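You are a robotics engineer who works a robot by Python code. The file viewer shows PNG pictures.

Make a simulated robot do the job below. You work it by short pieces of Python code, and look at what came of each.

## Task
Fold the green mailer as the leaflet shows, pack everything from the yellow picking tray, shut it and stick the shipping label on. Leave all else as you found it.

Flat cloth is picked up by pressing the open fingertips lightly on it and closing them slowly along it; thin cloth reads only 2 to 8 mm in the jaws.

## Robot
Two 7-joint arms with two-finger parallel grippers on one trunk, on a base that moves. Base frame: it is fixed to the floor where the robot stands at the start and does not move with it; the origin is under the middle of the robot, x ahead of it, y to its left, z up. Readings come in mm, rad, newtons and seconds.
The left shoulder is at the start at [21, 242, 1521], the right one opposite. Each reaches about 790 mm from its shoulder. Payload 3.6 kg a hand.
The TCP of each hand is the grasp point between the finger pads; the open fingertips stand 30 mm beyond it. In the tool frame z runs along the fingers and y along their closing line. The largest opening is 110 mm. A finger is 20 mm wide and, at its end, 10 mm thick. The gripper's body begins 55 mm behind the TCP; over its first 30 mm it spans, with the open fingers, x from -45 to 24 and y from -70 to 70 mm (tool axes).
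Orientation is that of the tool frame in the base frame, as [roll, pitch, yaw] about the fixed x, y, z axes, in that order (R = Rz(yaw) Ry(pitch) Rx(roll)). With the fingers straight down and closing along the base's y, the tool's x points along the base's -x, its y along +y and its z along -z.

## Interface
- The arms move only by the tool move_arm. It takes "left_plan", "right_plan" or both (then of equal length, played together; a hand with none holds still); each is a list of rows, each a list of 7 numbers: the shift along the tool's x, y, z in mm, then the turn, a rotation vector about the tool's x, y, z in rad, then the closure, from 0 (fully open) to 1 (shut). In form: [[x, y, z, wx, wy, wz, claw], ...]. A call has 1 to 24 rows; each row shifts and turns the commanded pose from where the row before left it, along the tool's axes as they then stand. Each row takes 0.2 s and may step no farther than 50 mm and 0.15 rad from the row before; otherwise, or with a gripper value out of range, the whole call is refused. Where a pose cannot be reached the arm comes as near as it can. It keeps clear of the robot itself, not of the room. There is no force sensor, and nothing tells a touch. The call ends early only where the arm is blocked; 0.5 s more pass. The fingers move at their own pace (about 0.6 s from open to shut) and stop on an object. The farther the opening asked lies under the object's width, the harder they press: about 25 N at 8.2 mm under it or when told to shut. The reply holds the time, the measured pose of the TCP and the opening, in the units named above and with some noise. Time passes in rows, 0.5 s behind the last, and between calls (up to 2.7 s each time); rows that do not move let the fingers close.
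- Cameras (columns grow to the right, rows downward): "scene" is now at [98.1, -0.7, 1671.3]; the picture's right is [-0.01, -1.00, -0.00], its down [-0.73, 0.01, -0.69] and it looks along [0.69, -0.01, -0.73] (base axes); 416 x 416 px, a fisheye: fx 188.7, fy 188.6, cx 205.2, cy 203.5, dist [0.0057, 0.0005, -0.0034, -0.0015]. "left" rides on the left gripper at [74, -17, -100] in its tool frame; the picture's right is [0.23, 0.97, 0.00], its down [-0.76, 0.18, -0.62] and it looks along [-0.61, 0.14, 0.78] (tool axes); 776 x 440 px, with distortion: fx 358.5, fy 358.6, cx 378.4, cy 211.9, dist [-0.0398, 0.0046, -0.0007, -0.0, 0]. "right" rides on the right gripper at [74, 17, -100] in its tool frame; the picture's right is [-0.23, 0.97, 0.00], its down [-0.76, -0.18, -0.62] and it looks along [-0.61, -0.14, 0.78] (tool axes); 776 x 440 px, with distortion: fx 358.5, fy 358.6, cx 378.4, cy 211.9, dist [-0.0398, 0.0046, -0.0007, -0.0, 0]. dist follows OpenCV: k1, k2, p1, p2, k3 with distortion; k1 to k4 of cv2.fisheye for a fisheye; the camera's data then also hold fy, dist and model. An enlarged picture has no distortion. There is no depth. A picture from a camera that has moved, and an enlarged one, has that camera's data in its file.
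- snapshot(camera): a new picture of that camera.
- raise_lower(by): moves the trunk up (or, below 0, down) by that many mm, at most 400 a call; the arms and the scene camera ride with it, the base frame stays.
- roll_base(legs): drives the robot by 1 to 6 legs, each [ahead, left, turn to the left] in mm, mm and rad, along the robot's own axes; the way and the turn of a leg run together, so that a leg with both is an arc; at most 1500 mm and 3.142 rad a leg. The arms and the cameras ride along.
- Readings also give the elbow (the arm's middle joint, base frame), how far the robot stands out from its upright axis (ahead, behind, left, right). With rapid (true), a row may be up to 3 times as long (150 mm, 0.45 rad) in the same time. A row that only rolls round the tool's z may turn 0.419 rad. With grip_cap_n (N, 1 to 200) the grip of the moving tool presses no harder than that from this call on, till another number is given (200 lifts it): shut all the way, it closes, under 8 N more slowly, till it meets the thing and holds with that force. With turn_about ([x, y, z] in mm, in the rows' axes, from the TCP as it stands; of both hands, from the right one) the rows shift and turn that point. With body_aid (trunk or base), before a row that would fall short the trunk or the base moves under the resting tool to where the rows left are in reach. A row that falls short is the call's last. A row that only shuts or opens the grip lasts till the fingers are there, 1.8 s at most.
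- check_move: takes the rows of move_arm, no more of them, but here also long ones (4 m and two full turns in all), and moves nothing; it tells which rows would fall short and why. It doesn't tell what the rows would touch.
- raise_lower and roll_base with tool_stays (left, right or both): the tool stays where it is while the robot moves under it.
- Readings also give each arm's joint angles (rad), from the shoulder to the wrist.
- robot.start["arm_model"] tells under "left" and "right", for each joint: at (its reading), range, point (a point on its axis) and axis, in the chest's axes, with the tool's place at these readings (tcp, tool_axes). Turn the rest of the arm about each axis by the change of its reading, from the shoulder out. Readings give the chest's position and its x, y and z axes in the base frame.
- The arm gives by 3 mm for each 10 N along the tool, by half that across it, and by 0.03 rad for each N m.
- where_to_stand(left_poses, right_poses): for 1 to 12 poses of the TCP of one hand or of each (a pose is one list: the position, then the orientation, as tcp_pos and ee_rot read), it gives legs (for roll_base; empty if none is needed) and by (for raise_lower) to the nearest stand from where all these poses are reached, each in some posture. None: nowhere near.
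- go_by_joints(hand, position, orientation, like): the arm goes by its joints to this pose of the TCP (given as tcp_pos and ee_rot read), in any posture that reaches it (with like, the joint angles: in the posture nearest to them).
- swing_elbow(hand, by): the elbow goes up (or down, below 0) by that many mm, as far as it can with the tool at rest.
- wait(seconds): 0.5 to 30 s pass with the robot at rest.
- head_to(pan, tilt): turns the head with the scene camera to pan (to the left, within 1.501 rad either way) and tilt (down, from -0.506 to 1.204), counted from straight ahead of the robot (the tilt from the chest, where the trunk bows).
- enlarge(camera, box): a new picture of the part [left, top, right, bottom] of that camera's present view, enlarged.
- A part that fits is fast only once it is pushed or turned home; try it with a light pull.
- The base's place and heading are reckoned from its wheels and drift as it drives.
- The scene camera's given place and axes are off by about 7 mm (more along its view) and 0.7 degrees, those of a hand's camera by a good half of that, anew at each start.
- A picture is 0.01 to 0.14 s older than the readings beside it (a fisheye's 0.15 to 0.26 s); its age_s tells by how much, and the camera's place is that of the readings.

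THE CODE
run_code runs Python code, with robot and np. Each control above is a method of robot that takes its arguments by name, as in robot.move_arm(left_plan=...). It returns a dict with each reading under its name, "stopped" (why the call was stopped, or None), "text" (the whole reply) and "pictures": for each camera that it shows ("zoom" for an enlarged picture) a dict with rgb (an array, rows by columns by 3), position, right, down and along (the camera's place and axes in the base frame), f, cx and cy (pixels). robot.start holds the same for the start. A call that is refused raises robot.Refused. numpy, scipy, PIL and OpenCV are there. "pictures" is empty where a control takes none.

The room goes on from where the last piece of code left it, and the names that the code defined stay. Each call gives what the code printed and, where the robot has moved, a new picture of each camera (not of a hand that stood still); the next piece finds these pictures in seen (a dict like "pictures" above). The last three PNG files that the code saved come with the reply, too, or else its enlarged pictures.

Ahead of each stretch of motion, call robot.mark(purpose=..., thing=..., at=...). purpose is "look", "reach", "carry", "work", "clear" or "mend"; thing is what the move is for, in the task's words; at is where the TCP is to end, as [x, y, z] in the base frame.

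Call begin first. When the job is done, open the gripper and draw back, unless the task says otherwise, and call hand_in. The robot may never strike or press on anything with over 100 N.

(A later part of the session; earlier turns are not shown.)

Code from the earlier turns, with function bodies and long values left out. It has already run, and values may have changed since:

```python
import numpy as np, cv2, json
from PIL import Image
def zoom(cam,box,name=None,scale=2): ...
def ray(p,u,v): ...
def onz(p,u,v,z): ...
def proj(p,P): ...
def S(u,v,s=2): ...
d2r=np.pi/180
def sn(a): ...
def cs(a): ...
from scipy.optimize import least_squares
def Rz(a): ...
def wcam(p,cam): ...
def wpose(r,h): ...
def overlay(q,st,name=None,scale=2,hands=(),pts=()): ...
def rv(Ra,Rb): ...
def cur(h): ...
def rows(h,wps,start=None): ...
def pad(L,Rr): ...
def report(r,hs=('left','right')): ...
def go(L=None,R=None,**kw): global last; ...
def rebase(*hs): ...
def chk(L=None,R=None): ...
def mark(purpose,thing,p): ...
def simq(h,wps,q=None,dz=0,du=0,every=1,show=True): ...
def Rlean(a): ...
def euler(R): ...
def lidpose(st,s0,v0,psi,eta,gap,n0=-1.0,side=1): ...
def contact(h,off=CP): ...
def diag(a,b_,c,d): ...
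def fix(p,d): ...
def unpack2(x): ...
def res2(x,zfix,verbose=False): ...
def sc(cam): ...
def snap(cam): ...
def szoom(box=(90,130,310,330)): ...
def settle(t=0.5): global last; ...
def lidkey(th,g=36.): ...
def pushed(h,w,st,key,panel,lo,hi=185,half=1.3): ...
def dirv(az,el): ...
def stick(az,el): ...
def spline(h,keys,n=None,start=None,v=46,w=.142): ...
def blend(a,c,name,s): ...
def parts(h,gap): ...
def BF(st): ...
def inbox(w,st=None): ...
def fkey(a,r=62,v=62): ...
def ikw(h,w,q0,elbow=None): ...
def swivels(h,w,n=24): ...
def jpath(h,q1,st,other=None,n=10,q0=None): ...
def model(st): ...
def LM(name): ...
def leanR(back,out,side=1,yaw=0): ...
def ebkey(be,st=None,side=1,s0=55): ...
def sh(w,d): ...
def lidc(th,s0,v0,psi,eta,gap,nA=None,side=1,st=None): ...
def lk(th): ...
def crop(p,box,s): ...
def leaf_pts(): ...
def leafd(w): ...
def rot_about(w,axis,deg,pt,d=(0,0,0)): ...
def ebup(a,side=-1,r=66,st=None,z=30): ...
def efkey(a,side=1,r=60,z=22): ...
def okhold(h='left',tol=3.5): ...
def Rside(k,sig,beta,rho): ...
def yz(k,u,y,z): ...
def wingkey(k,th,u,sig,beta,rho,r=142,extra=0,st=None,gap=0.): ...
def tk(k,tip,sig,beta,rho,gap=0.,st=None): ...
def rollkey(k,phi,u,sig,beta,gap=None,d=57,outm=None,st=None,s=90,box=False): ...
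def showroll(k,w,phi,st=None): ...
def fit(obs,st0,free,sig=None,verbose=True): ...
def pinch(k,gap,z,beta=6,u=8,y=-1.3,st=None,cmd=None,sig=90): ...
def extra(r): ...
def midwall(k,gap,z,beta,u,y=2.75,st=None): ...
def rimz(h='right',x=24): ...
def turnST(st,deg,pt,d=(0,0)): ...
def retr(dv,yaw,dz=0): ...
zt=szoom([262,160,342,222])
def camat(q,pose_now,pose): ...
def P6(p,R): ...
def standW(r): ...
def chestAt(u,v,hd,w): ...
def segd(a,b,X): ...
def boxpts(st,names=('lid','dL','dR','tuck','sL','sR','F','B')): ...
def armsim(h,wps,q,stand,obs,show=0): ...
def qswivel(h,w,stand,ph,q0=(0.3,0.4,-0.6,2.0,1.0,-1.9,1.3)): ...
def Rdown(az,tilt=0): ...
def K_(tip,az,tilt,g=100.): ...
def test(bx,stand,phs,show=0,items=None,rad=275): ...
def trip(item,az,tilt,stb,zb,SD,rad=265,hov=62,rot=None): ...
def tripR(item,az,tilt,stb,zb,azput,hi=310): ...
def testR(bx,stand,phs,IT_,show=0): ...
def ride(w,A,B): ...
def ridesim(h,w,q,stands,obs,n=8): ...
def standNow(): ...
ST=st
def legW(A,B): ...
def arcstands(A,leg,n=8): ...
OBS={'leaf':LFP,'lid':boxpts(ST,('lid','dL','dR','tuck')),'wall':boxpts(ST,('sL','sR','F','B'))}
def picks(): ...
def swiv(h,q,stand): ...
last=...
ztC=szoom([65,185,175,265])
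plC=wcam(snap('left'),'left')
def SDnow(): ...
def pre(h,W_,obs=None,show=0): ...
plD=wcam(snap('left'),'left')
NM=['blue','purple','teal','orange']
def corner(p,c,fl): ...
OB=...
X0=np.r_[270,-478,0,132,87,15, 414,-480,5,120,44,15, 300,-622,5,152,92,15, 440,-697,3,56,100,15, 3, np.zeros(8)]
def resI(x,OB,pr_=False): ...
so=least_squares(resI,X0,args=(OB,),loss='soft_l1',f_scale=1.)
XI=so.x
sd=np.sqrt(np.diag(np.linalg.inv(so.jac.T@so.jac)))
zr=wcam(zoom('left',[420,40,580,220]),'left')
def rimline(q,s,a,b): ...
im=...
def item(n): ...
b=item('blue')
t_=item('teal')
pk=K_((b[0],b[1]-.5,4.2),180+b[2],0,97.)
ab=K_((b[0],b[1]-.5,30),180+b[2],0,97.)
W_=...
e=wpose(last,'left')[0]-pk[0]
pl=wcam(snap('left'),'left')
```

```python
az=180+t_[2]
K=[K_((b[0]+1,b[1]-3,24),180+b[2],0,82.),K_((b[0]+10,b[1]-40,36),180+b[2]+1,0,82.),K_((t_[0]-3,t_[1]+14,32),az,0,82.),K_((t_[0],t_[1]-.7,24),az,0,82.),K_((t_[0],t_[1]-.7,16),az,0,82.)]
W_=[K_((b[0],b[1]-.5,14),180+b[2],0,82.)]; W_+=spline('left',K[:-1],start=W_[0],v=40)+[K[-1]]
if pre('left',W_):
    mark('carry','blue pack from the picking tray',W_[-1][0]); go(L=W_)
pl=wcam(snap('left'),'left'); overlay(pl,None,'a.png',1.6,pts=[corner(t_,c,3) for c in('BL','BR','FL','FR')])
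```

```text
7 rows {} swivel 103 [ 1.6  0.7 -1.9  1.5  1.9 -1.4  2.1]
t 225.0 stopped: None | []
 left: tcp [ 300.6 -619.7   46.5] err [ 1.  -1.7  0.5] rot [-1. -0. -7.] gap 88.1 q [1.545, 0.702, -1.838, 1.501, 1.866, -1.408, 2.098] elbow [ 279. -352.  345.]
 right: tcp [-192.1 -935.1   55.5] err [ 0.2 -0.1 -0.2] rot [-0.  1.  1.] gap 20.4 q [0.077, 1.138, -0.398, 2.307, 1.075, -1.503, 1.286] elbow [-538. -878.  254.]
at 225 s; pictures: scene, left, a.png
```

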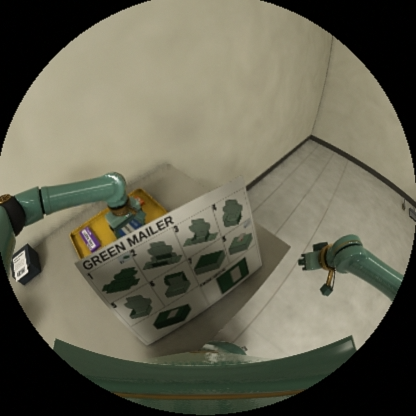

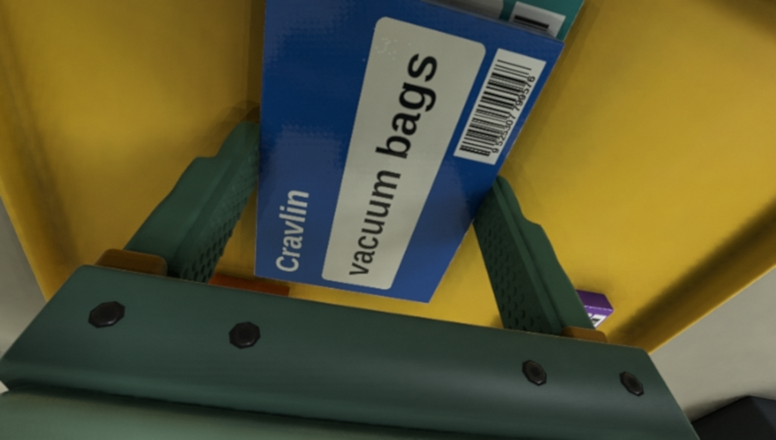

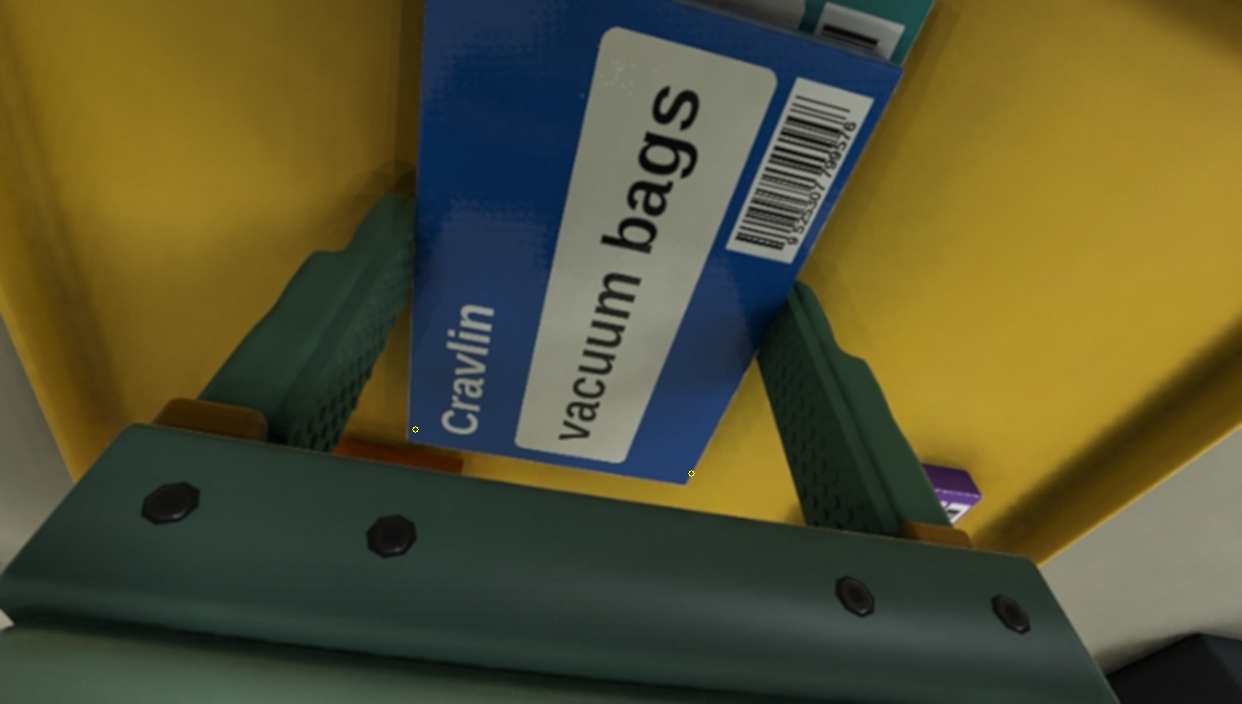

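```python
Rt_=Rz(-t_[2]*d2r)
for p,z_ in(((935,0),13.6),((897,60),13.6),((903,70),26),((686,484),26),((409,440),26),((425,0),26)): print((Rt_@(onz(pl,*S(*p,1.6),z_)-np.r_[t_[:2],0])).round(1))
o_=item('orange'); azo=90+o_[2]; TO=20
c0=cur('left'); rel=[(c0[0],c0[1],100.),(c0[0]+[0,0,6],c0[1],100.),(c0[0]+[0,0,30],c0[1],100.)]
hv=K_((o_[0]-1,o_[1]+12,52),azo,TO,78.)
W_=spline('left',[K_((350,-640,66),az-35,7,92.),hv],start=rel[-1])
if pre('left',rel+W_):
    mark('clear','blue pack from the picking tray',rel[-1][0]); go(L=rel)
    mark('reach','orange pack from the picking tray',hv[0]); go(L=W_)
plE=wcam(snap('left'),'left'); overlay(plE,None,'a.png',1.6,pts=[corner(o_,c,3) for c in('BL','BR','FL','FR')])
```

```text
[-72.9  47.3  13.6]
[-61.2  45.8  13.6]
[-61.2  41.5  26. ]
[66.9 41.4 26. ]
[ 66.6 -46.1  26. ]
[-51.9 -45.9  26. ]
15 rows {} swivel 87 [ 1.4  0.6 -1.4  0.9  1.9 -1.2 -0.2]
t 226.3 stopped: None | []
 left: tcp [ 299.4 -618.1   78.2] err [-0.2 -0.2  2.2] rot [-2. -1. -0.] gap 100.2 q [1.623, 0.73, -1.855, 1.564, 1.923, -1.454, 2.138] elbow [ 283. -347.  366.]
 right: tcp [-192.2 -935.3   55.3] err [ 0.  -0.3 -0.4] rot [2. 4. 1.] gap 20.4 q [0.077, 1.138, -0.398, 2.307, 1.073, -1.501, 1.286] elbow [-538. -878.  254.]
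t 229.2 stopped: None | []
 left: tcp [ 434.7 -662.3   77.8] err [-1.1  1.9 -2.4] rot [-3.  4. -4.] gap 78.4 q [1.389, 0.648, -1.426, 0.955, 1.92, -1.264, -0.157] elbow [ 269. -364.  315.]
 right: tcp [-192.2 -935.3   55.4] err [ 0.  -0.3 -0.3] rot [2. 2. 2.] gap 20.4 q [0.077, 1.138, -0.398, 2.307, 1.073, -1.503, 1.286] elbow [-539. -877.  254.]
at 229 s; pictures: scene, left, a.png
```

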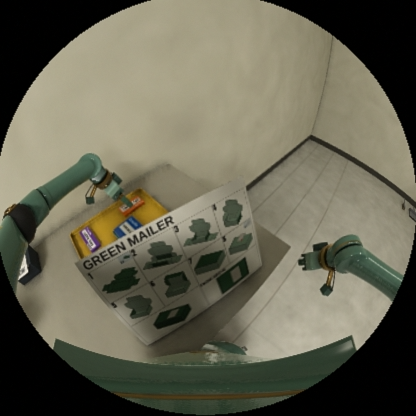

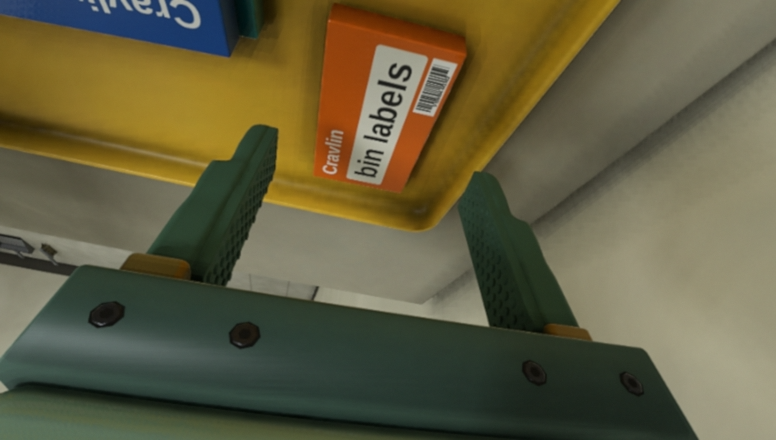

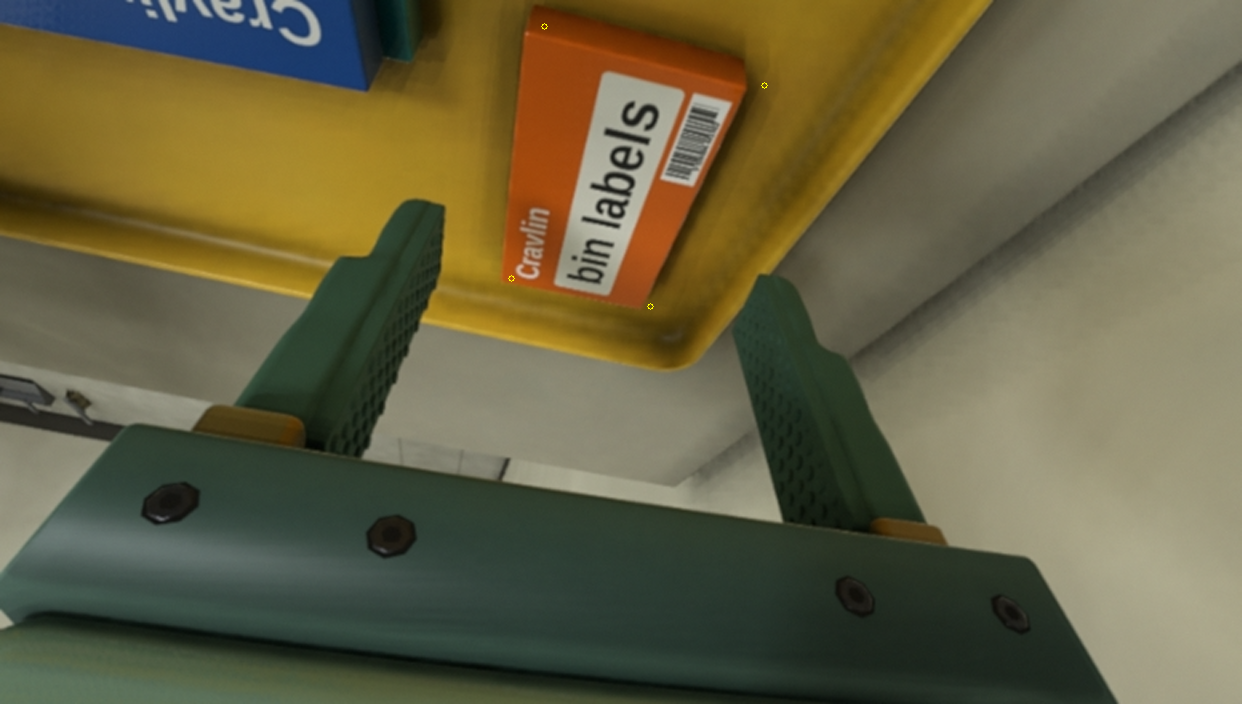

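```python
C4=np.array([onz(plE,*S(*p,1.6),14.2) for p in((527,33),(747,87),(646,306),(503,281))]); cen=C4.mean(0); d=(C4[0]+C4[1]-C4[2]-C4[3])/2; yw=np.degrees(np.arctan2(-d[0],d[1]))
print(C4.round(1),cen,yw,np.linalg.norm(d),np.linalg.norm(C4[0]-C4[1]))
azo=90+(yw+3.5)/2; bias=np.array([.8,-1.2,1.2]); og=np.r_[cen[:2],7.6]+bias
W_=[K_(og+[0,6,26],azo,TO,70.),K_(og+[0,1,9],azo,TO,68.),K_(og,azo,TO,68.)]
if pre('left',W_):
    mark('reach','orange pack from the picking tray',W_[-1][0]); go(L=W_); print(contact('left',(0,0,30)))
    if np.abs(wpose(last,'left')[0]-W_[-1][0]).max()<4: go(L=[(W_[-1][0],W_[-1][1],47.)]*2)
pl=wcam(snap('left'),'left')
```

```text
[[ 403.9 -641.6   14.2]
 [ 458.  -637.3   14.2]
 [ 466.2 -735.    14.2]
 [ 411.  -740.9   14.2]] [ 434.8 -688.7   14.2] 4.452073008951665 98.8050778259308 54.26837471617763
3 rows {'reach': (23, 2), 'arm/leaf': (53, 2)} swivel 85 [ 1.3  0.5 -1.4  0.7  1.9 -1.2 -0.3]
t 230.5 stopped: None | []
 left: tcp [ 434.2 -679.5   36.5] err [-0.7  0.2 -0.5] rot [-2.  5. -1.] gap 68.3 q [1.342, 0.524, -1.449, 0.754, 1.925, -1.175, -0.274] elbow [ 256. -399.  298.]
 right: tcp [-192.1 -935.2   55.4] err [ 0.1 -0.3 -0.3] rot [2. 2. 2.] gap 20.4 q [0.077, 1.136, -0.4, 2.306, 1.073, -1.501, 1.285] elbow [-540. -876.  253.]
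[ 434.8 -689.8    8.3]
t 231.3 stopped: None | []
 left: tcp [ 434.3 -679.4   36.5] err [-0.6  0.3 -0.5] rot [ 1.  1. -3.] gap 53.5 q [1.344, 0.524, -1.45, 0.754, 1.92, -1.176, -0.271] elbow [ 256. -399.  298.]
 right: tcp [-192.2 -935.3   55.3] err [ 0.1 -0.4 -0.4] rot [-0.  4. -0.] gap 20.4 q [0.077, 1.136, -0.4, 2.306, 1.073, -1.501, 1.285] elbow [-540. -876.  253.]
at 231 s; pictures: scene, left
```

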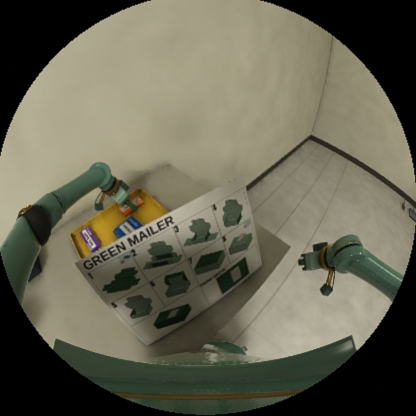

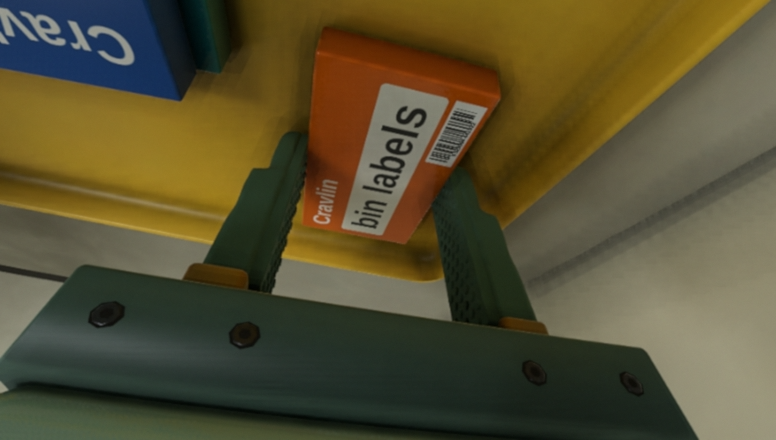

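```python
SC=np.r_[t_[:2],0]+Rz(t_[2]*d2r)@[2,-1,0]; az=180+t_[2]
c0=cur('left'); l1=(c0[0]+[0,3,14],c0[1],47.)
K=[K_((430,-678,44),azo+4,TO,47.),K_((370,-640,54),azo+48,TO,47.),K_((SC[0]+2,SC[1],47),az-2,TO,47.)]
W_=[l1]+spline('left',K,start=l1)+[K_((SC[0],SC[1],38),az,TO,47.),K_((SC[0],SC[1],31.2),az,TO,47.)]
if pre('left',W_):
    mark('carry','orange pack from the picking tray',W_[-1][0]); go(L=W_); print(contact('left',(0,0,30)))
pl=wcam(snap('left'),'left')
```

```text
15 rows {'reach': (29, 0), 'arm/leaf': (63, 0), 'hand/leaf': (68, 13)} swivel 99 [ 1.5  0.7 -1.8  1.7  1.5 -1.6  2.5]
t 234.7 stopped: None | []
 left: tcp [ 290.4 -619.    62.6] err [-1.1  0.2  3.2] rot [3. 0. 2.] gap 53.5 q [1.517, 0.674, -1.817, 1.721, 1.536, -1.663, 2.552] elbow [ 274. -363.  342.]
 right: tcp [-192.4 -934.9   55.7] err [-0.1  0.1  0. ] rot [-2.  2.  1.] gap 20.4 q [0.077, 1.134, -0.401, 2.304, 1.07, -1.499, 1.283] elbow [-541. -875.  251.]
[ 300.5 -617.7   34.4]
at 235 s; pictures: scene, left
```

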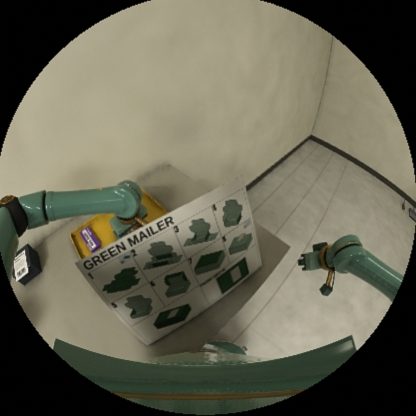

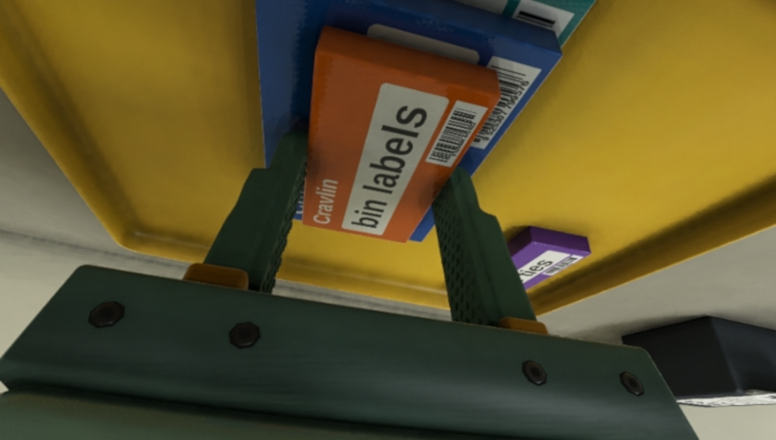

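```python
p_=item('purple'); azp=180+p_[2]; TP=8
c0=cur('left'); rel=[(c0[0]+[0,0,2],c0[1],68.),(c0[0]+[0,0,9],c0[1],68.),(c0[0]+[0,2,32],c0[1],68.)]
hv=K_((p_[0]-3,p_[1]-3,46),azp,TP,64.)
W_=spline('left',[K_((350,-545,68),azp,14,66.),hv],start=rel[-1])
if pre('left',rel+W_):
    mark('clear','orange pack from the picking tray',rel[-1][0]); go(L=rel); plF=wcam(snap('left'),'left')
    mark('reach','purple pack from the picking tray',hv[0]); go(L=W_)
plG=wcam(snap('left'),'left'); overlay(plG,None,'b.png',1.6,pts=[corner(p_,c,3) for c in('BL','BR','FL','FR')]); overlay(plF,None,'a.png',1.6)
```

```text
8 rows {'hand/leaf': (65, 2)} swivel 100 [ 1.5  1.1 -1.7  1.6  1.7 -1.4  1.8]
t 235.6 stopped: None | []
 left: tcp [ 290.9 -616.3   94.1] err [-0.5  0.8  2.7] rot [1. 0. 1.] gap 68.1 q [1.581, 0.707, -1.805, 1.782, 1.611, -1.726, 2.571] elbow [ 277. -353.  357.]
 right: tcp [-192.3 -935.3   55.4] err [-0.1 -0.4 -0.3] rot [-1.  1.  2.] gap 20.4 q [0.075, 1.134, -0.401, 2.302, 1.07, -1.499, 1.283] elbow [-541. -875.  251.]
t 237.4 stopped: None | []
 left: tcp [ 403.7 -471.6   77.1] err [1.5 1.9 1.4] rot [ 1. -0. -3.] gap 64.6 q [1.478, 1.121, -1.681, 1.613, 1.73, -1.464, 1.834] elbow [ 269. -223.  358.]
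 right: tcp [-192.  -935.1   55.5] err [ 0.3 -0.2 -0.2] rot [-1.  4.  0.] gap 20.4 q [0.077, 1.134, -0.401, 2.304, 1.07, -1.499, 1.283] elbow [-541. -875.  251.]
at 237 s; pictures: scene, left, b.png, a.png
```

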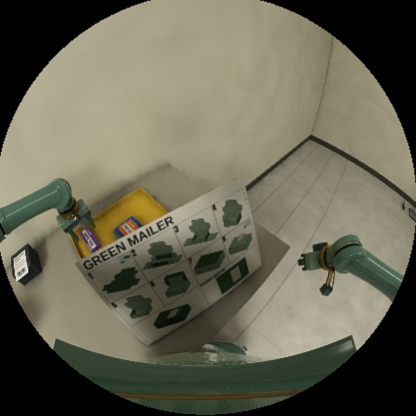

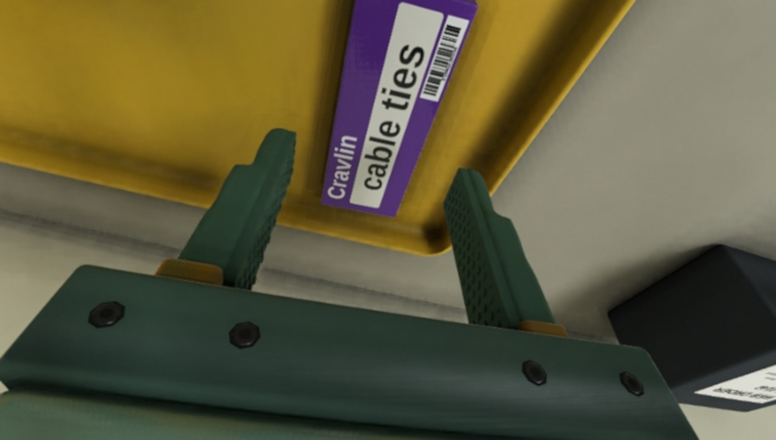

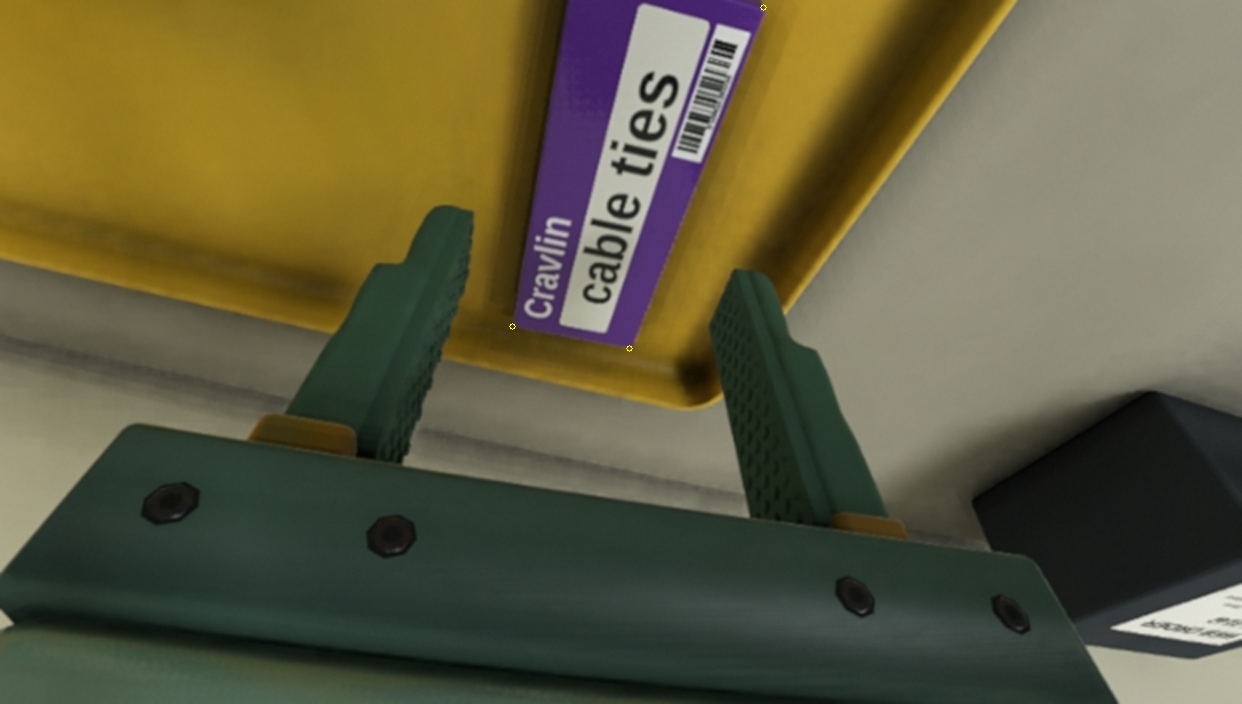

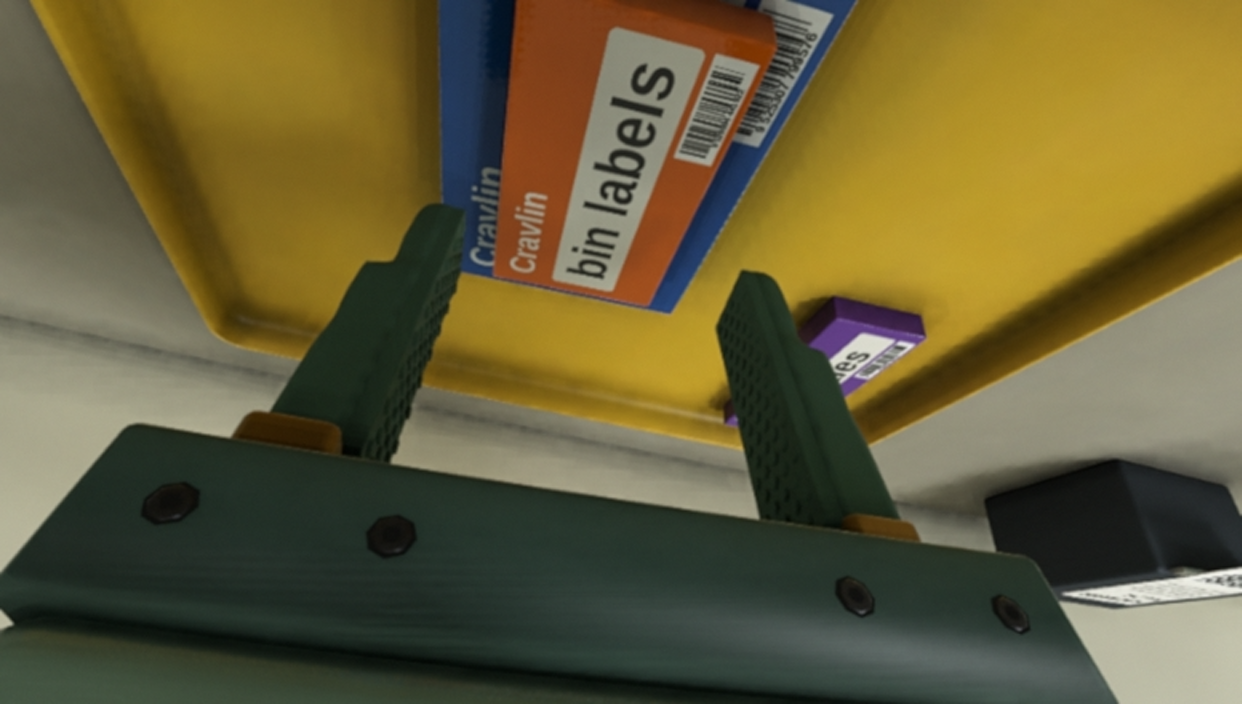

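```python
pg=np.array([p_[0]-1.5,p_[1]-.8,5.2])
W_=[K_(pg+[-1,-1,20],azp,TP,60.),K_(pg+[0,0,7],azp,TP,58.),K_(pg,azp,TP,58.)]
mark('reach','purple pack from the picking tray',W_[-1][0]); go(L=W_+[(W_[-1][0],W_[-1][1],37.)]*2); zt0=contact('left',(0,0,30)); print(zt0)
if 40<last['left_finger_gap']<47:
    c0=cur('left'); l1=(c0[0]+[0,0,14],c0[1],37.); zp=zt0[2]+33.5+.7-2.4
    K=[K_((pg[0]-12,pg[1]-12,50),azp,TP,37.),K_((352,-545,62),azp,TP,37.),K_((SC[0]+3,SC[1]+4,55),az,TP,37.)]
    W_=[l1]+spline('left',K,start=l1,v=42)+[K_((SC[0],SC[1],zp+6),az,TP,37.),K_((SC[0],SC[1],zp),az,TP,37.)]
    if pre('left',W_):
        mark('carry','purple pack from the picking tray',W_[-1][0]); go(L=W_); print(contact('left',(0,0,30)))
pl=wcam(snap('left'),'left'); overlay(pl,None,'a.png',1.6)
```

```text
t 239.1 stopped: None | []
 left: tcp [ 403.7 -472.1   34.2] err [-0.  -0.7 -0.7] rot [ 3. -0. -3.] gap 43.6 q [1.428, 1.079, -1.738, 1.55, 1.662, -1.335, 1.801] elbow [ 272. -231.  345.]
 right: tcp [-192.1 -935.2   55.4] err [ 0.1 -0.3 -0.3] rot [1. 2. 1.] gap 20.4 q [0.077, 1.136, -0.4, 2.306, 1.073, -1.501, 1.285] elbow [-538. -876.  256.]
[ 407.9 -471.6    4.5]
9 rows {} swivel 98 [ 1.5  0.7 -1.8  1.6  1.7 -1.6  2.3]
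t 241.3 stopped: None | []
 left: tcp [ 297.8 -619.5   71.7] err [ 0.3 -1.   5.7] rot [ 2.  2. -4.] gap 43.6 q [1.534, 0.717, -1.759, 1.618, 1.745, -1.567, 2.297] elbow [ 277. -348.  348.]
 right: tcp [-194.2 -933.7   56.6] err [-2.   1.2  0.9] rot [-0.  1.  2.] gap 20.4 q [0.077, 1.136, -0.4, 2.304, 1.072, -1.501, 1.285] elbow [-537. -877.  254.]
[ 301.9 -619.    42. ]
at 241 s; pictures: scene, left, a.png
```

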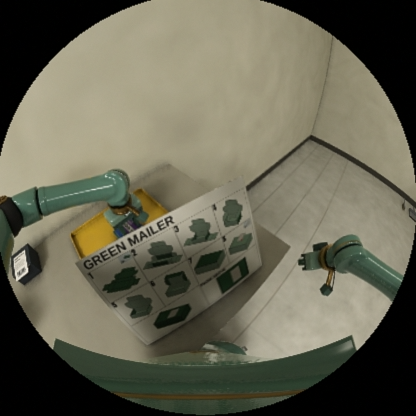

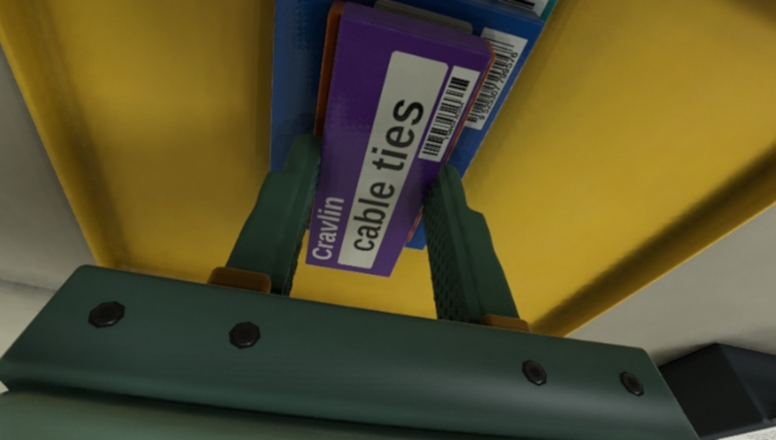

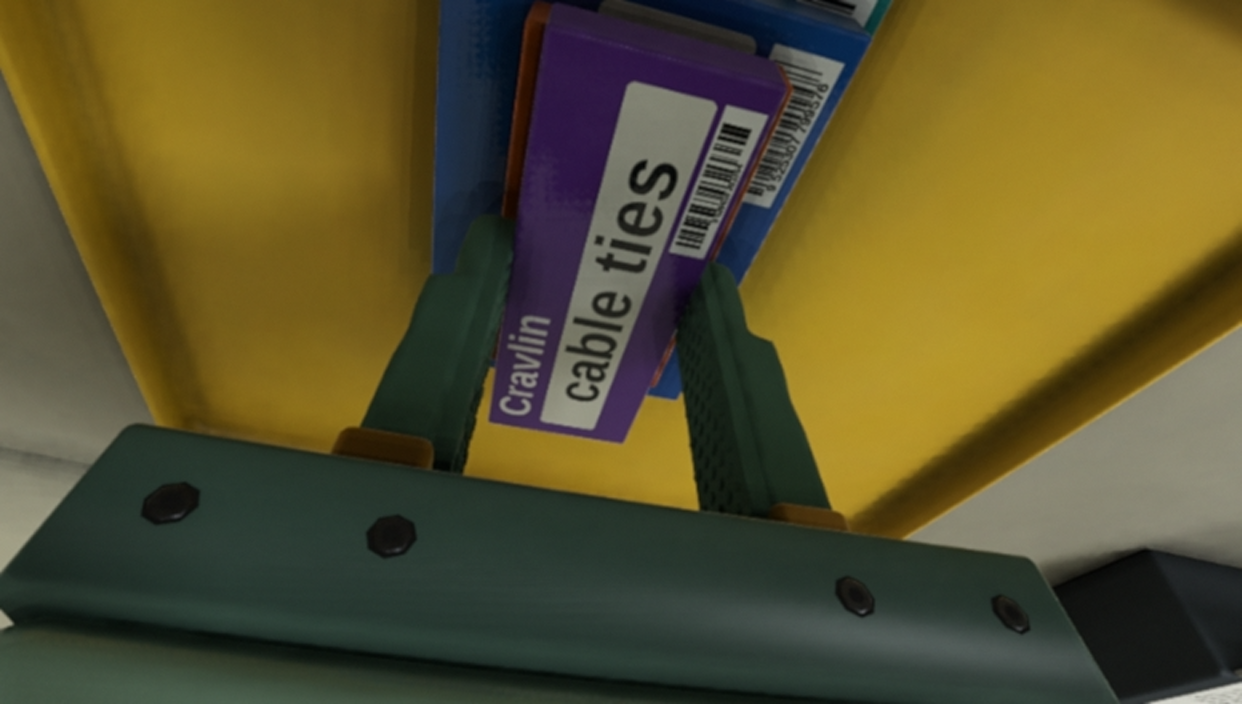

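```python
c0=cur('left'); GC=np.r_[t_[:2],0]+Rz(t_[2]*d2r)@[1.5,-.8,0]
rel=[(c0[0]+[0,0,5],c0[1],56.),(c0[0]+[0,0,8],c0[1],80.),K_((GC[0],GC[1],44),az,4,110.),K_((GC[0],GC[1],40),az,0,110.)]
dn=[K_((GC[0],GC[1],z_),az,0,110.) for z_ in(24,10,3.6)]
mark('reach','stack of packs from the picking tray',dn[-1][0]); go(L=rel)
pl=wcam(snap('left'),'left'); overlay(pl,None,'a.png',1.6)
if last['left_finger_gap']>106 and np.abs((wpose(last,'left')[0]-rel[-1][0])[:2]).max()<3:
    go(L=dn); print(contact('left',(0,0,30)))
pl=wcam(snap('left'),'left'); overlay(pl,None,'b.png',1.6)
```

```text
t 242.5 stopped: None | []
 left: tcp [ 301.  -618.6   70.7] err [-0.1 -0.7  0.7] rot [ 1.  0. -6.] gap 109.9 q [1.511, 0.738, -1.71, 1.545, 1.88, -1.543, 2.15] elbow [ 278. -345.  344.]
 right: tcp [-192.9 -935.5   55.8] err [-0.6 -0.6  0.1] rot [3. 3. 2.] gap 20.4 q [0.077, 1.136, -0.4, 2.306, 1.073, -1.501, 1.285] elbow [-536. -878.  254.]
t 243.4 stopped: None | []
 left: tcp [ 299.2 -618.2   35.1] err [-1.9 -0.3  1.5] rot [ 1.  0. -6.] gap 109.9 q [1.436, 0.71, -1.714, 1.491, 1.806, -1.47, 2.112] elbow [ 273. -349.  324.]
 right: tcp [-192.7 -935.5   55.7] err [-0.4 -0.6  0. ] rot [3. 3. 2.] gap 20.4 q [0.077, 1.136, -0.4, 2.306, 1.073, -1.501, 1.285] elbow [-536. -878.  254.]
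[ 299.2 -618.2    5.1]
at 243 s; pictures: scene, left, a.png, b.png
```

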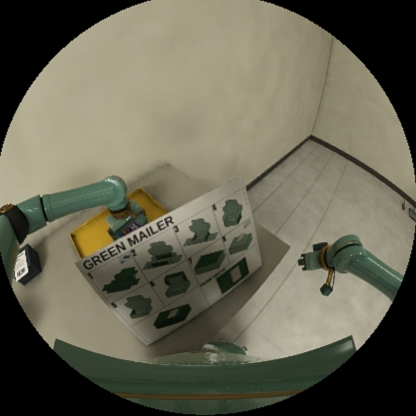

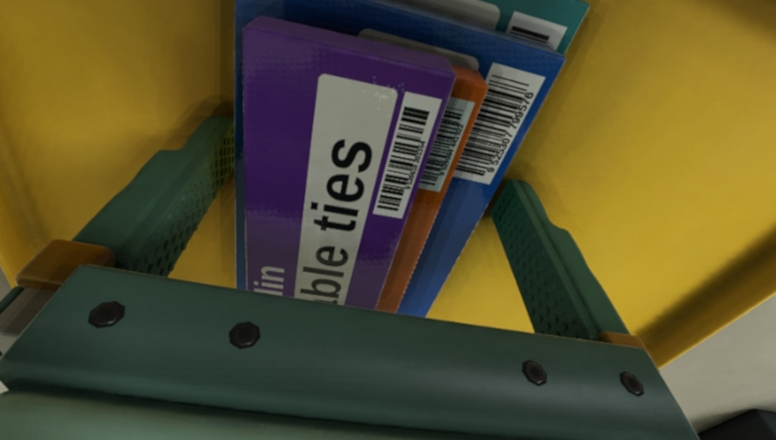

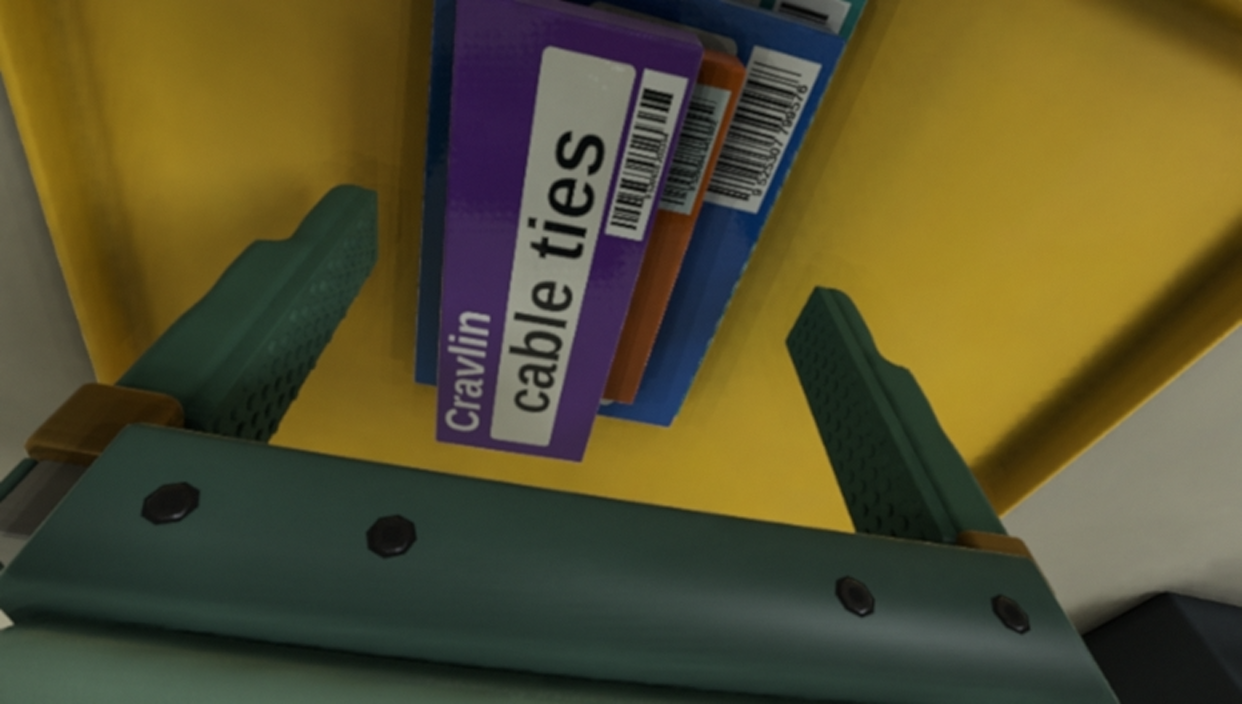

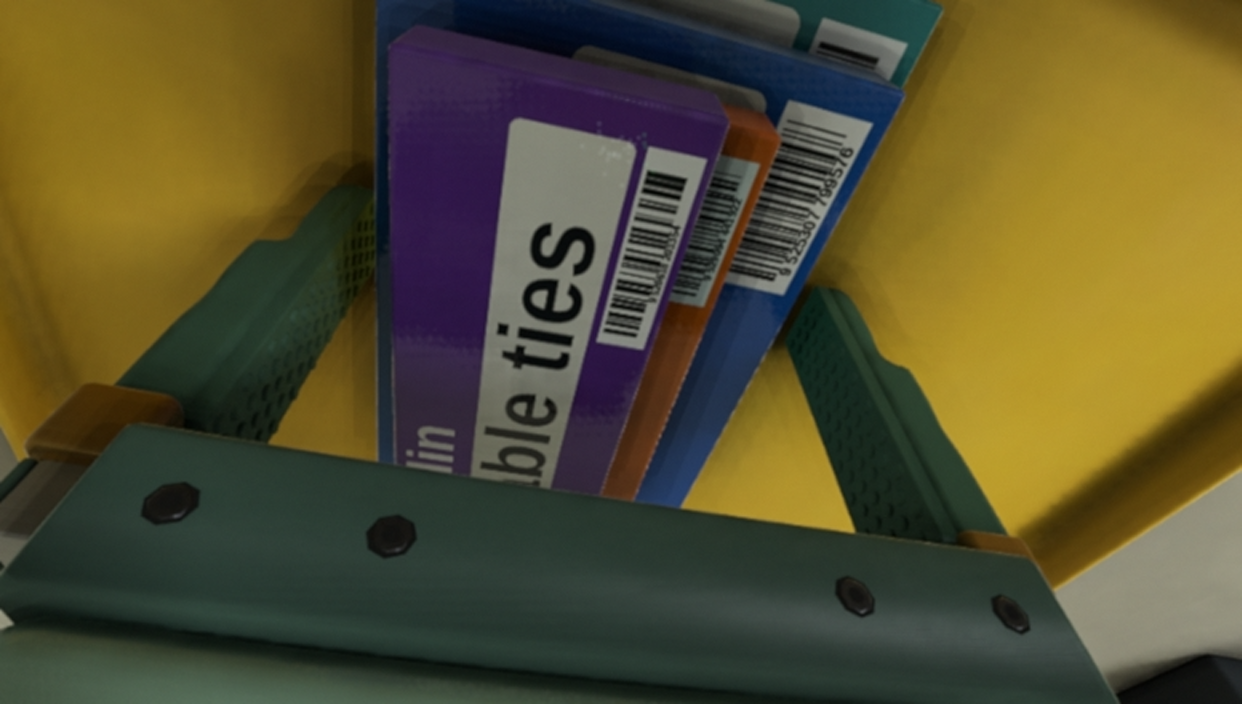

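```python
c0=cur('left'); g0=(c0[0]+[2.5,.3,0],c0[1],102.)
go(L=[g0,(g0[0],g0[1],93.),(g0[0],g0[1],84.),(g0[0],g0[1],84.)]); ZP=contact('left',(0,0,30))[2]; print(ZP)
if 90<last['left_finger_gap']<99:
    mark('carry','stack of packs from the picking tray',np.array([80,132,36.]))
    go(L=[(g0[0]+[0,0,z_],g0[1],84.) for z_ in(6,18,32)])
pl=wcam(snap('left'),'left'); overlay(pl,None,'a.png',1.6)
# rest of the way, simulated
S2=standNow(); E=K_((292,-380,42),180+t_[2],0,84.); W_=spline('left',[K_((300,-590,40),az,0,84.),E],v=34)
Q,wr=armsim('left',W_,np.array(last['left_joint angles']),SDnow(),OBS); print(len(W_),wr,Q[-1].round(2))
M2=(-490,-325,S2[2],S2[3]); M2h=(*M2[:3],472); FS=(-345,ST['v'],0,472)
a,q=ridesim('left',E,Q[-1],[S2,M2,M2h],OBS); print(a)
E2=ride(E,S2,M2h); OV=K_((ST['u']-25,ST['v'],118),90+ST['yaw'],0,84.); OV2=ride(OV,FS,M2h); print(E2[0].round(),OV2[0].round())
Wm=spline('left',[OV2],start=E2); Q,wr=armsim('left',Wm,q,chestAt(*M2h),OBS,3); print(len(Wm),wr,swiv('left',Q[-1],chestAt(*M2h)))
a,q=ridesim('left',OV2,Q[-1],arcstands(M2h,legW(M2h,FS)),OBS,2); print(a)
Q,wr=armsim('left',spline('left',[K_((ST['u'],ST['v'],100),90,0,84.),K_((ST['u'],ST['v'],5),90,0,84.)],start=OV),q,chestAt(*FS),OBS,1); print(wr)
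```

```text
t 244.5 stopped: None | []
 left: tcp [ 303.  -618.6   35.7] err [-0.7 -1.   2.1] rot [-1. -1. -0.] gap 93.3 q [1.435, 0.709, -1.71, 1.477, 1.81, -1.47, 2.101] elbow [ 273. -349.  324.]
 right: tcp [-192.9 -935.4   55.7] err [-0.6 -0.5  0. ] rot [1. 3. 1.] gap 20.4 q [0.077, 1.136, -0.4, 2.306, 1.073, -1.501, 1.285] elbow [-536. -878.  254.]
5.700053048153578
t 245.7 stopped: None | []
 left: tcp [ 303.7 -617.3   66.8] err [0.1 0.3 1.2] rot [-1.  1. -1.] gap 93.3 q [1.494, 0.733, -1.702, 1.525, 1.871, -1.536, 2.138] elbow [ 277. -344.  341.]
 right: tcp [-192.6 -935.6   55.6] err [-0.3 -0.7 -0.1] rot [2. 4. 3.] gap 20.4 q [0.077, 1.136, -0.4, 2.306, 1.073, -1.501, 1.285] elbow [-536. -878.  254.]
8 {'miss': (0, 7), 'q6': (87, 0), 'lim': (43, 7), 'reach': (152, 0), 'arm/leaf': (113, 3), 'hand/leaf': (85, 5), 'arm/lid': (117, 7), 'hand/lid': (276, 7), 'arm/wall': (269, 7), 'hand/wall': (340, 7)} [ 1.4  1.5 -1.8  2.1  1.7 -1.4  1.9]
{'hand/leaf': (65, 0, np.float64(0.29))}
[  51. -265.  145.] [-202. -599.  148.]
0 [  37. -283.  145.] [1.41, 1.38, -1.77, 2.03, 1.74, -1.43, 1.84] el [-21. -22. 444.] {}
3 [  -5. -339.  146.] [1.41, 1.22, -1.77, 2.09, 1.71, -1.49, 1.69] el [ -0. -67. 433.] {'lim': 42}
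6 [ -47. -395.  146.] [1.42, 1.02, -1.77, 2.1, 1.71, -1.55, 1.52] el [  15. -125.  422.] {'lim': 41}
9 [ -89. -450.  147.] [1.42, 0.8, -1.76, 2.06, 1.73, -1.6, 1.3] el [  19. -192.  411.] {}
12 [-131. -506.  147.] [1.42, 0.58, -1.74, 1.96, 1.77, -1.65, 1.03] el [   7. -260.  401.] {}
15 [-173. -562.  148.] [1.4, 0.36, -1.71, 1.81, 1.8, -1.69, 0.71] el [ -20. -322.  392.] {}
17 [-202. -599.  148.] [1.38, 0.22, -1.68, 1.67, 1.82, -1.72, 0.46] el [ -45. -360.  385.] {}
18 {'miss': (0, 17), 'q6': (68, 17), 'lim': (41, 6), 'reach': (158, 17), 'arm/leaf': (136, 4), 'hand/leaf': (74, 8), 'arm/lid': (174, 3), 'hand/lid': (190, 0), 'arm/wall': (292, 0), 'hand/wall': (240, 0)} 85.75794905062381
{'hand/leaf': (68, 1, np.float64(1.0)), 'arm/lid': (67, 6, np.float64(1.0)), 'hand/lid': (44, 5, np.float64(1.0)), 'hand/wall': (34, 5, np.float64(1.0))}
0 [ 78. 132. 130.] [1.34, 0.19, -1.66, 1.54, 1.78, -1.7, 0.33] el [ -1. 406. 373.] {'arm/lid': 40, 'hand/lid': 18, 'hand/wall': 38}
1 [ 78. 132. 104.] [1.29, 0.18, -1.67, 1.5, 1.72, -1.66, 0.3] el [ -7. 402. 357.] {'arm/lid': 39, 'hand/lid': 18, 'hand/wall': 34}
2 [ 78. 132.  73.] [1.23, 0.16, -1.68, 1.43, 1.65, -1.61, 0.24] el [-14. 396. 339.] {'arm/lid': 39, 'hand/lid': 17, 'hand/wall': 28}
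3 [ 78. 132.  35.] [1.15, 0.13, -1.69, 1.32, 1.57, -1.53, 0.16] el [-24. 387. 318.] {'arm/lid': 38, 'hand/lid': 16, 'hand/wall': 17}
{'miss': (0, 3), 'q6': (70, 0), 'lim': (54, 3), 'reach': (94, 3), 'arm/leaf': (537, 3), 'hand/leaf': (531, 3), 'arm/lid': (38, 3), 'hand/lid': (16, 3), 'arm/wall': (115, 3), 'hand/wall': (17, 3)}
at 246 s; pictures: scene, left, a.png
```

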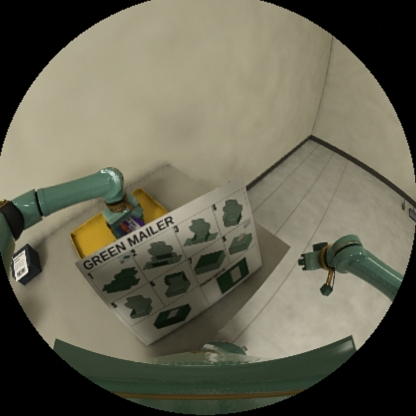

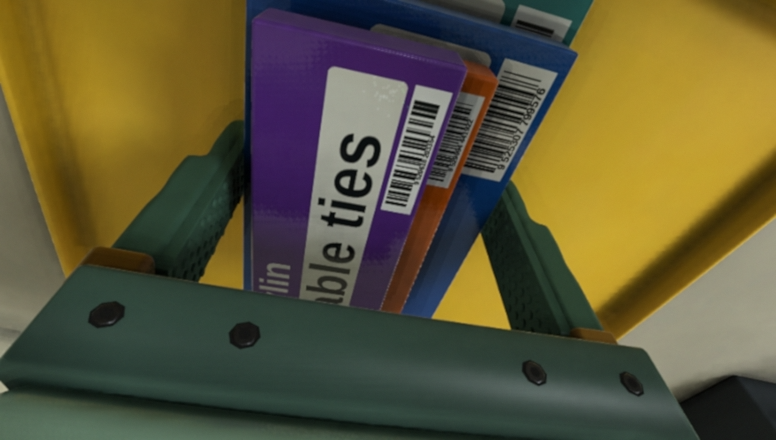

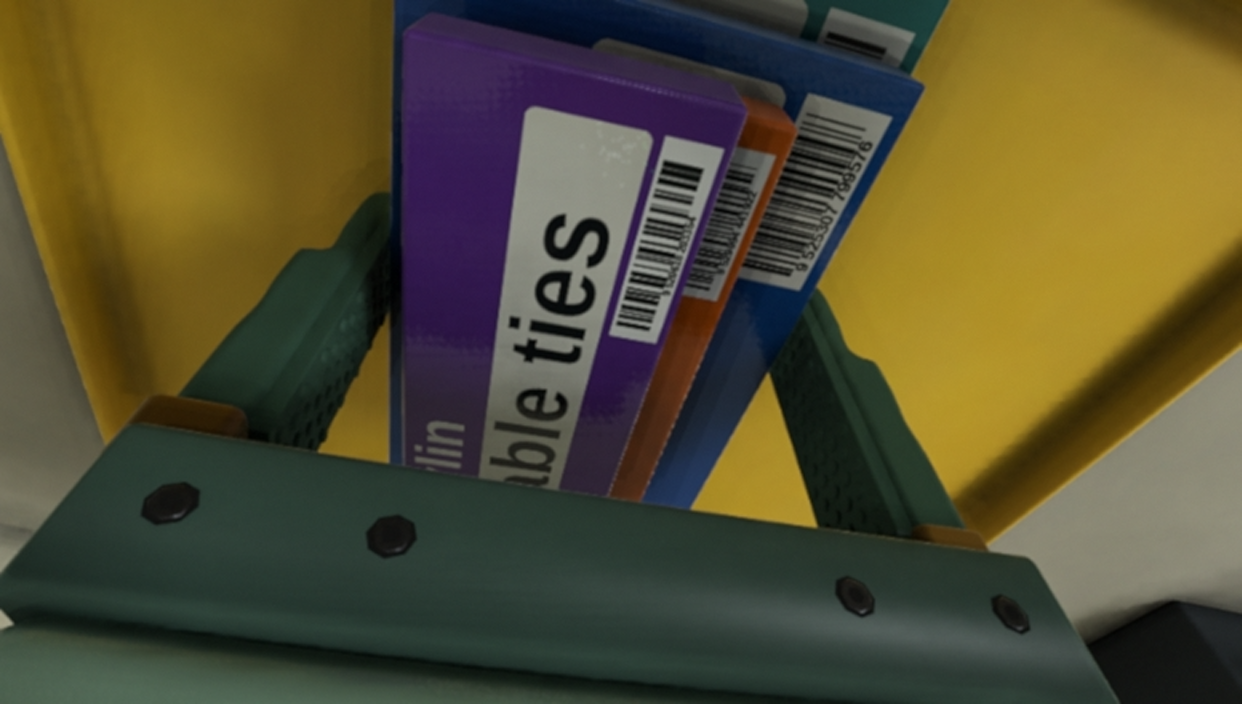

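```python
_parts=parts
def parts(h,gap):
    B=_parts(h,gap)
    if h=='left' and LOAD: B['stack']=((0,0,7),(78,47,26))
    return B
LOAD=True
E=K_((292,-378,42),180+t_[2],0,84.); W_=spline('left',[K_((301,-590,41),az,0,84.),E],v=32)
if pre('left',W_):
    go(L=W_)
    S2=standNow(); M2=(-495,-320,S2[2],S2[3])
    a,q=ridesim('left',cur('left'),np.array(last['left_joint angles']),[S2,M2],OBS,16); print(a)
    ztD=szoom([65,185,175,265]); overlay(ztD,None,'a.png',2.4)
    if all(v[0]>35 for k,v in a.items() if '/' in k):
        last=robot.roll_base(legs=[legW(S2,M2)]); rebase('left','right'); report(last)
        last=robot.raise_lower(by=76); rebase('left','right'); report(last); print(np.round(standNow(),1))
```

```text
8 rows {} swivel 104 [ 1.4  1.5 -1.8  2.1  1.7 -1.4  1.9]
t 247.9 stopped: None | []
 left: tcp [ 293.2 -378.3   72.3] err [ 1.2 -0.3  0.3] rot [-1.  1. -3.] gap 93.3 q [1.403, 1.489, -1.717, 2.082, 1.721, -1.414, 1.909] elbow [ 219. -123.  376.]
 right: tcp [-192.7 -935.7   55.6] err [-0.4 -0.7 -0.1] rot [-0.  3.  0.] gap 20.4 q [0.077, 1.136, -0.4, 2.306, 1.073, -1.501, 1.285] elbow [-538. -874.  252.]
{'hand/leaf': (67, 0, np.float64(0.27)), 'arm/lid': (78, 0, np.float64(0.4))}
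t 250.2 stopped: None | []
 left: tcp [  45.9 -251.8   73.2] err [0. 0. 0.] rot [0. 0. 0.] gap 93.3 q [1.405, 1.489, -1.717, 2.082, 1.721, -1.414, 1.911] elbow [-28.   5. 374.]
 right: tcp [-435.8 -814.    55.3] err [0. 0. 0.] rot [0. 0. 0.] gap 20.4 q [0.077, 1.136, -0.4, 2.306, 1.073, -1.501, 1.285] elbow [-779. -761.  255.]
t 251.6 stopped: None | []
 left: tcp [  45.1 -253.5  147. ] err [0. 0. 0.] rot [0. 0. 0.] gap 93.3 q [0.857, 1.426, -1.169, 2.016, 1.738, -1.504, 1.909] elbow [-39.  11. 430.]
 right: tcp [-432.7 -814.6  131.1] err [0. 0. 0.] rot [0. 0. 0.] gap 20.4 q [0.208, 1.161, -0.574, 2.239, 1.094, -1.464, 1.299] elbow [-780. -763.  337.]
[-492.3 -319.9  -43.3  474. ]
at 252 s; pictures: scene, right, left, a.png
```

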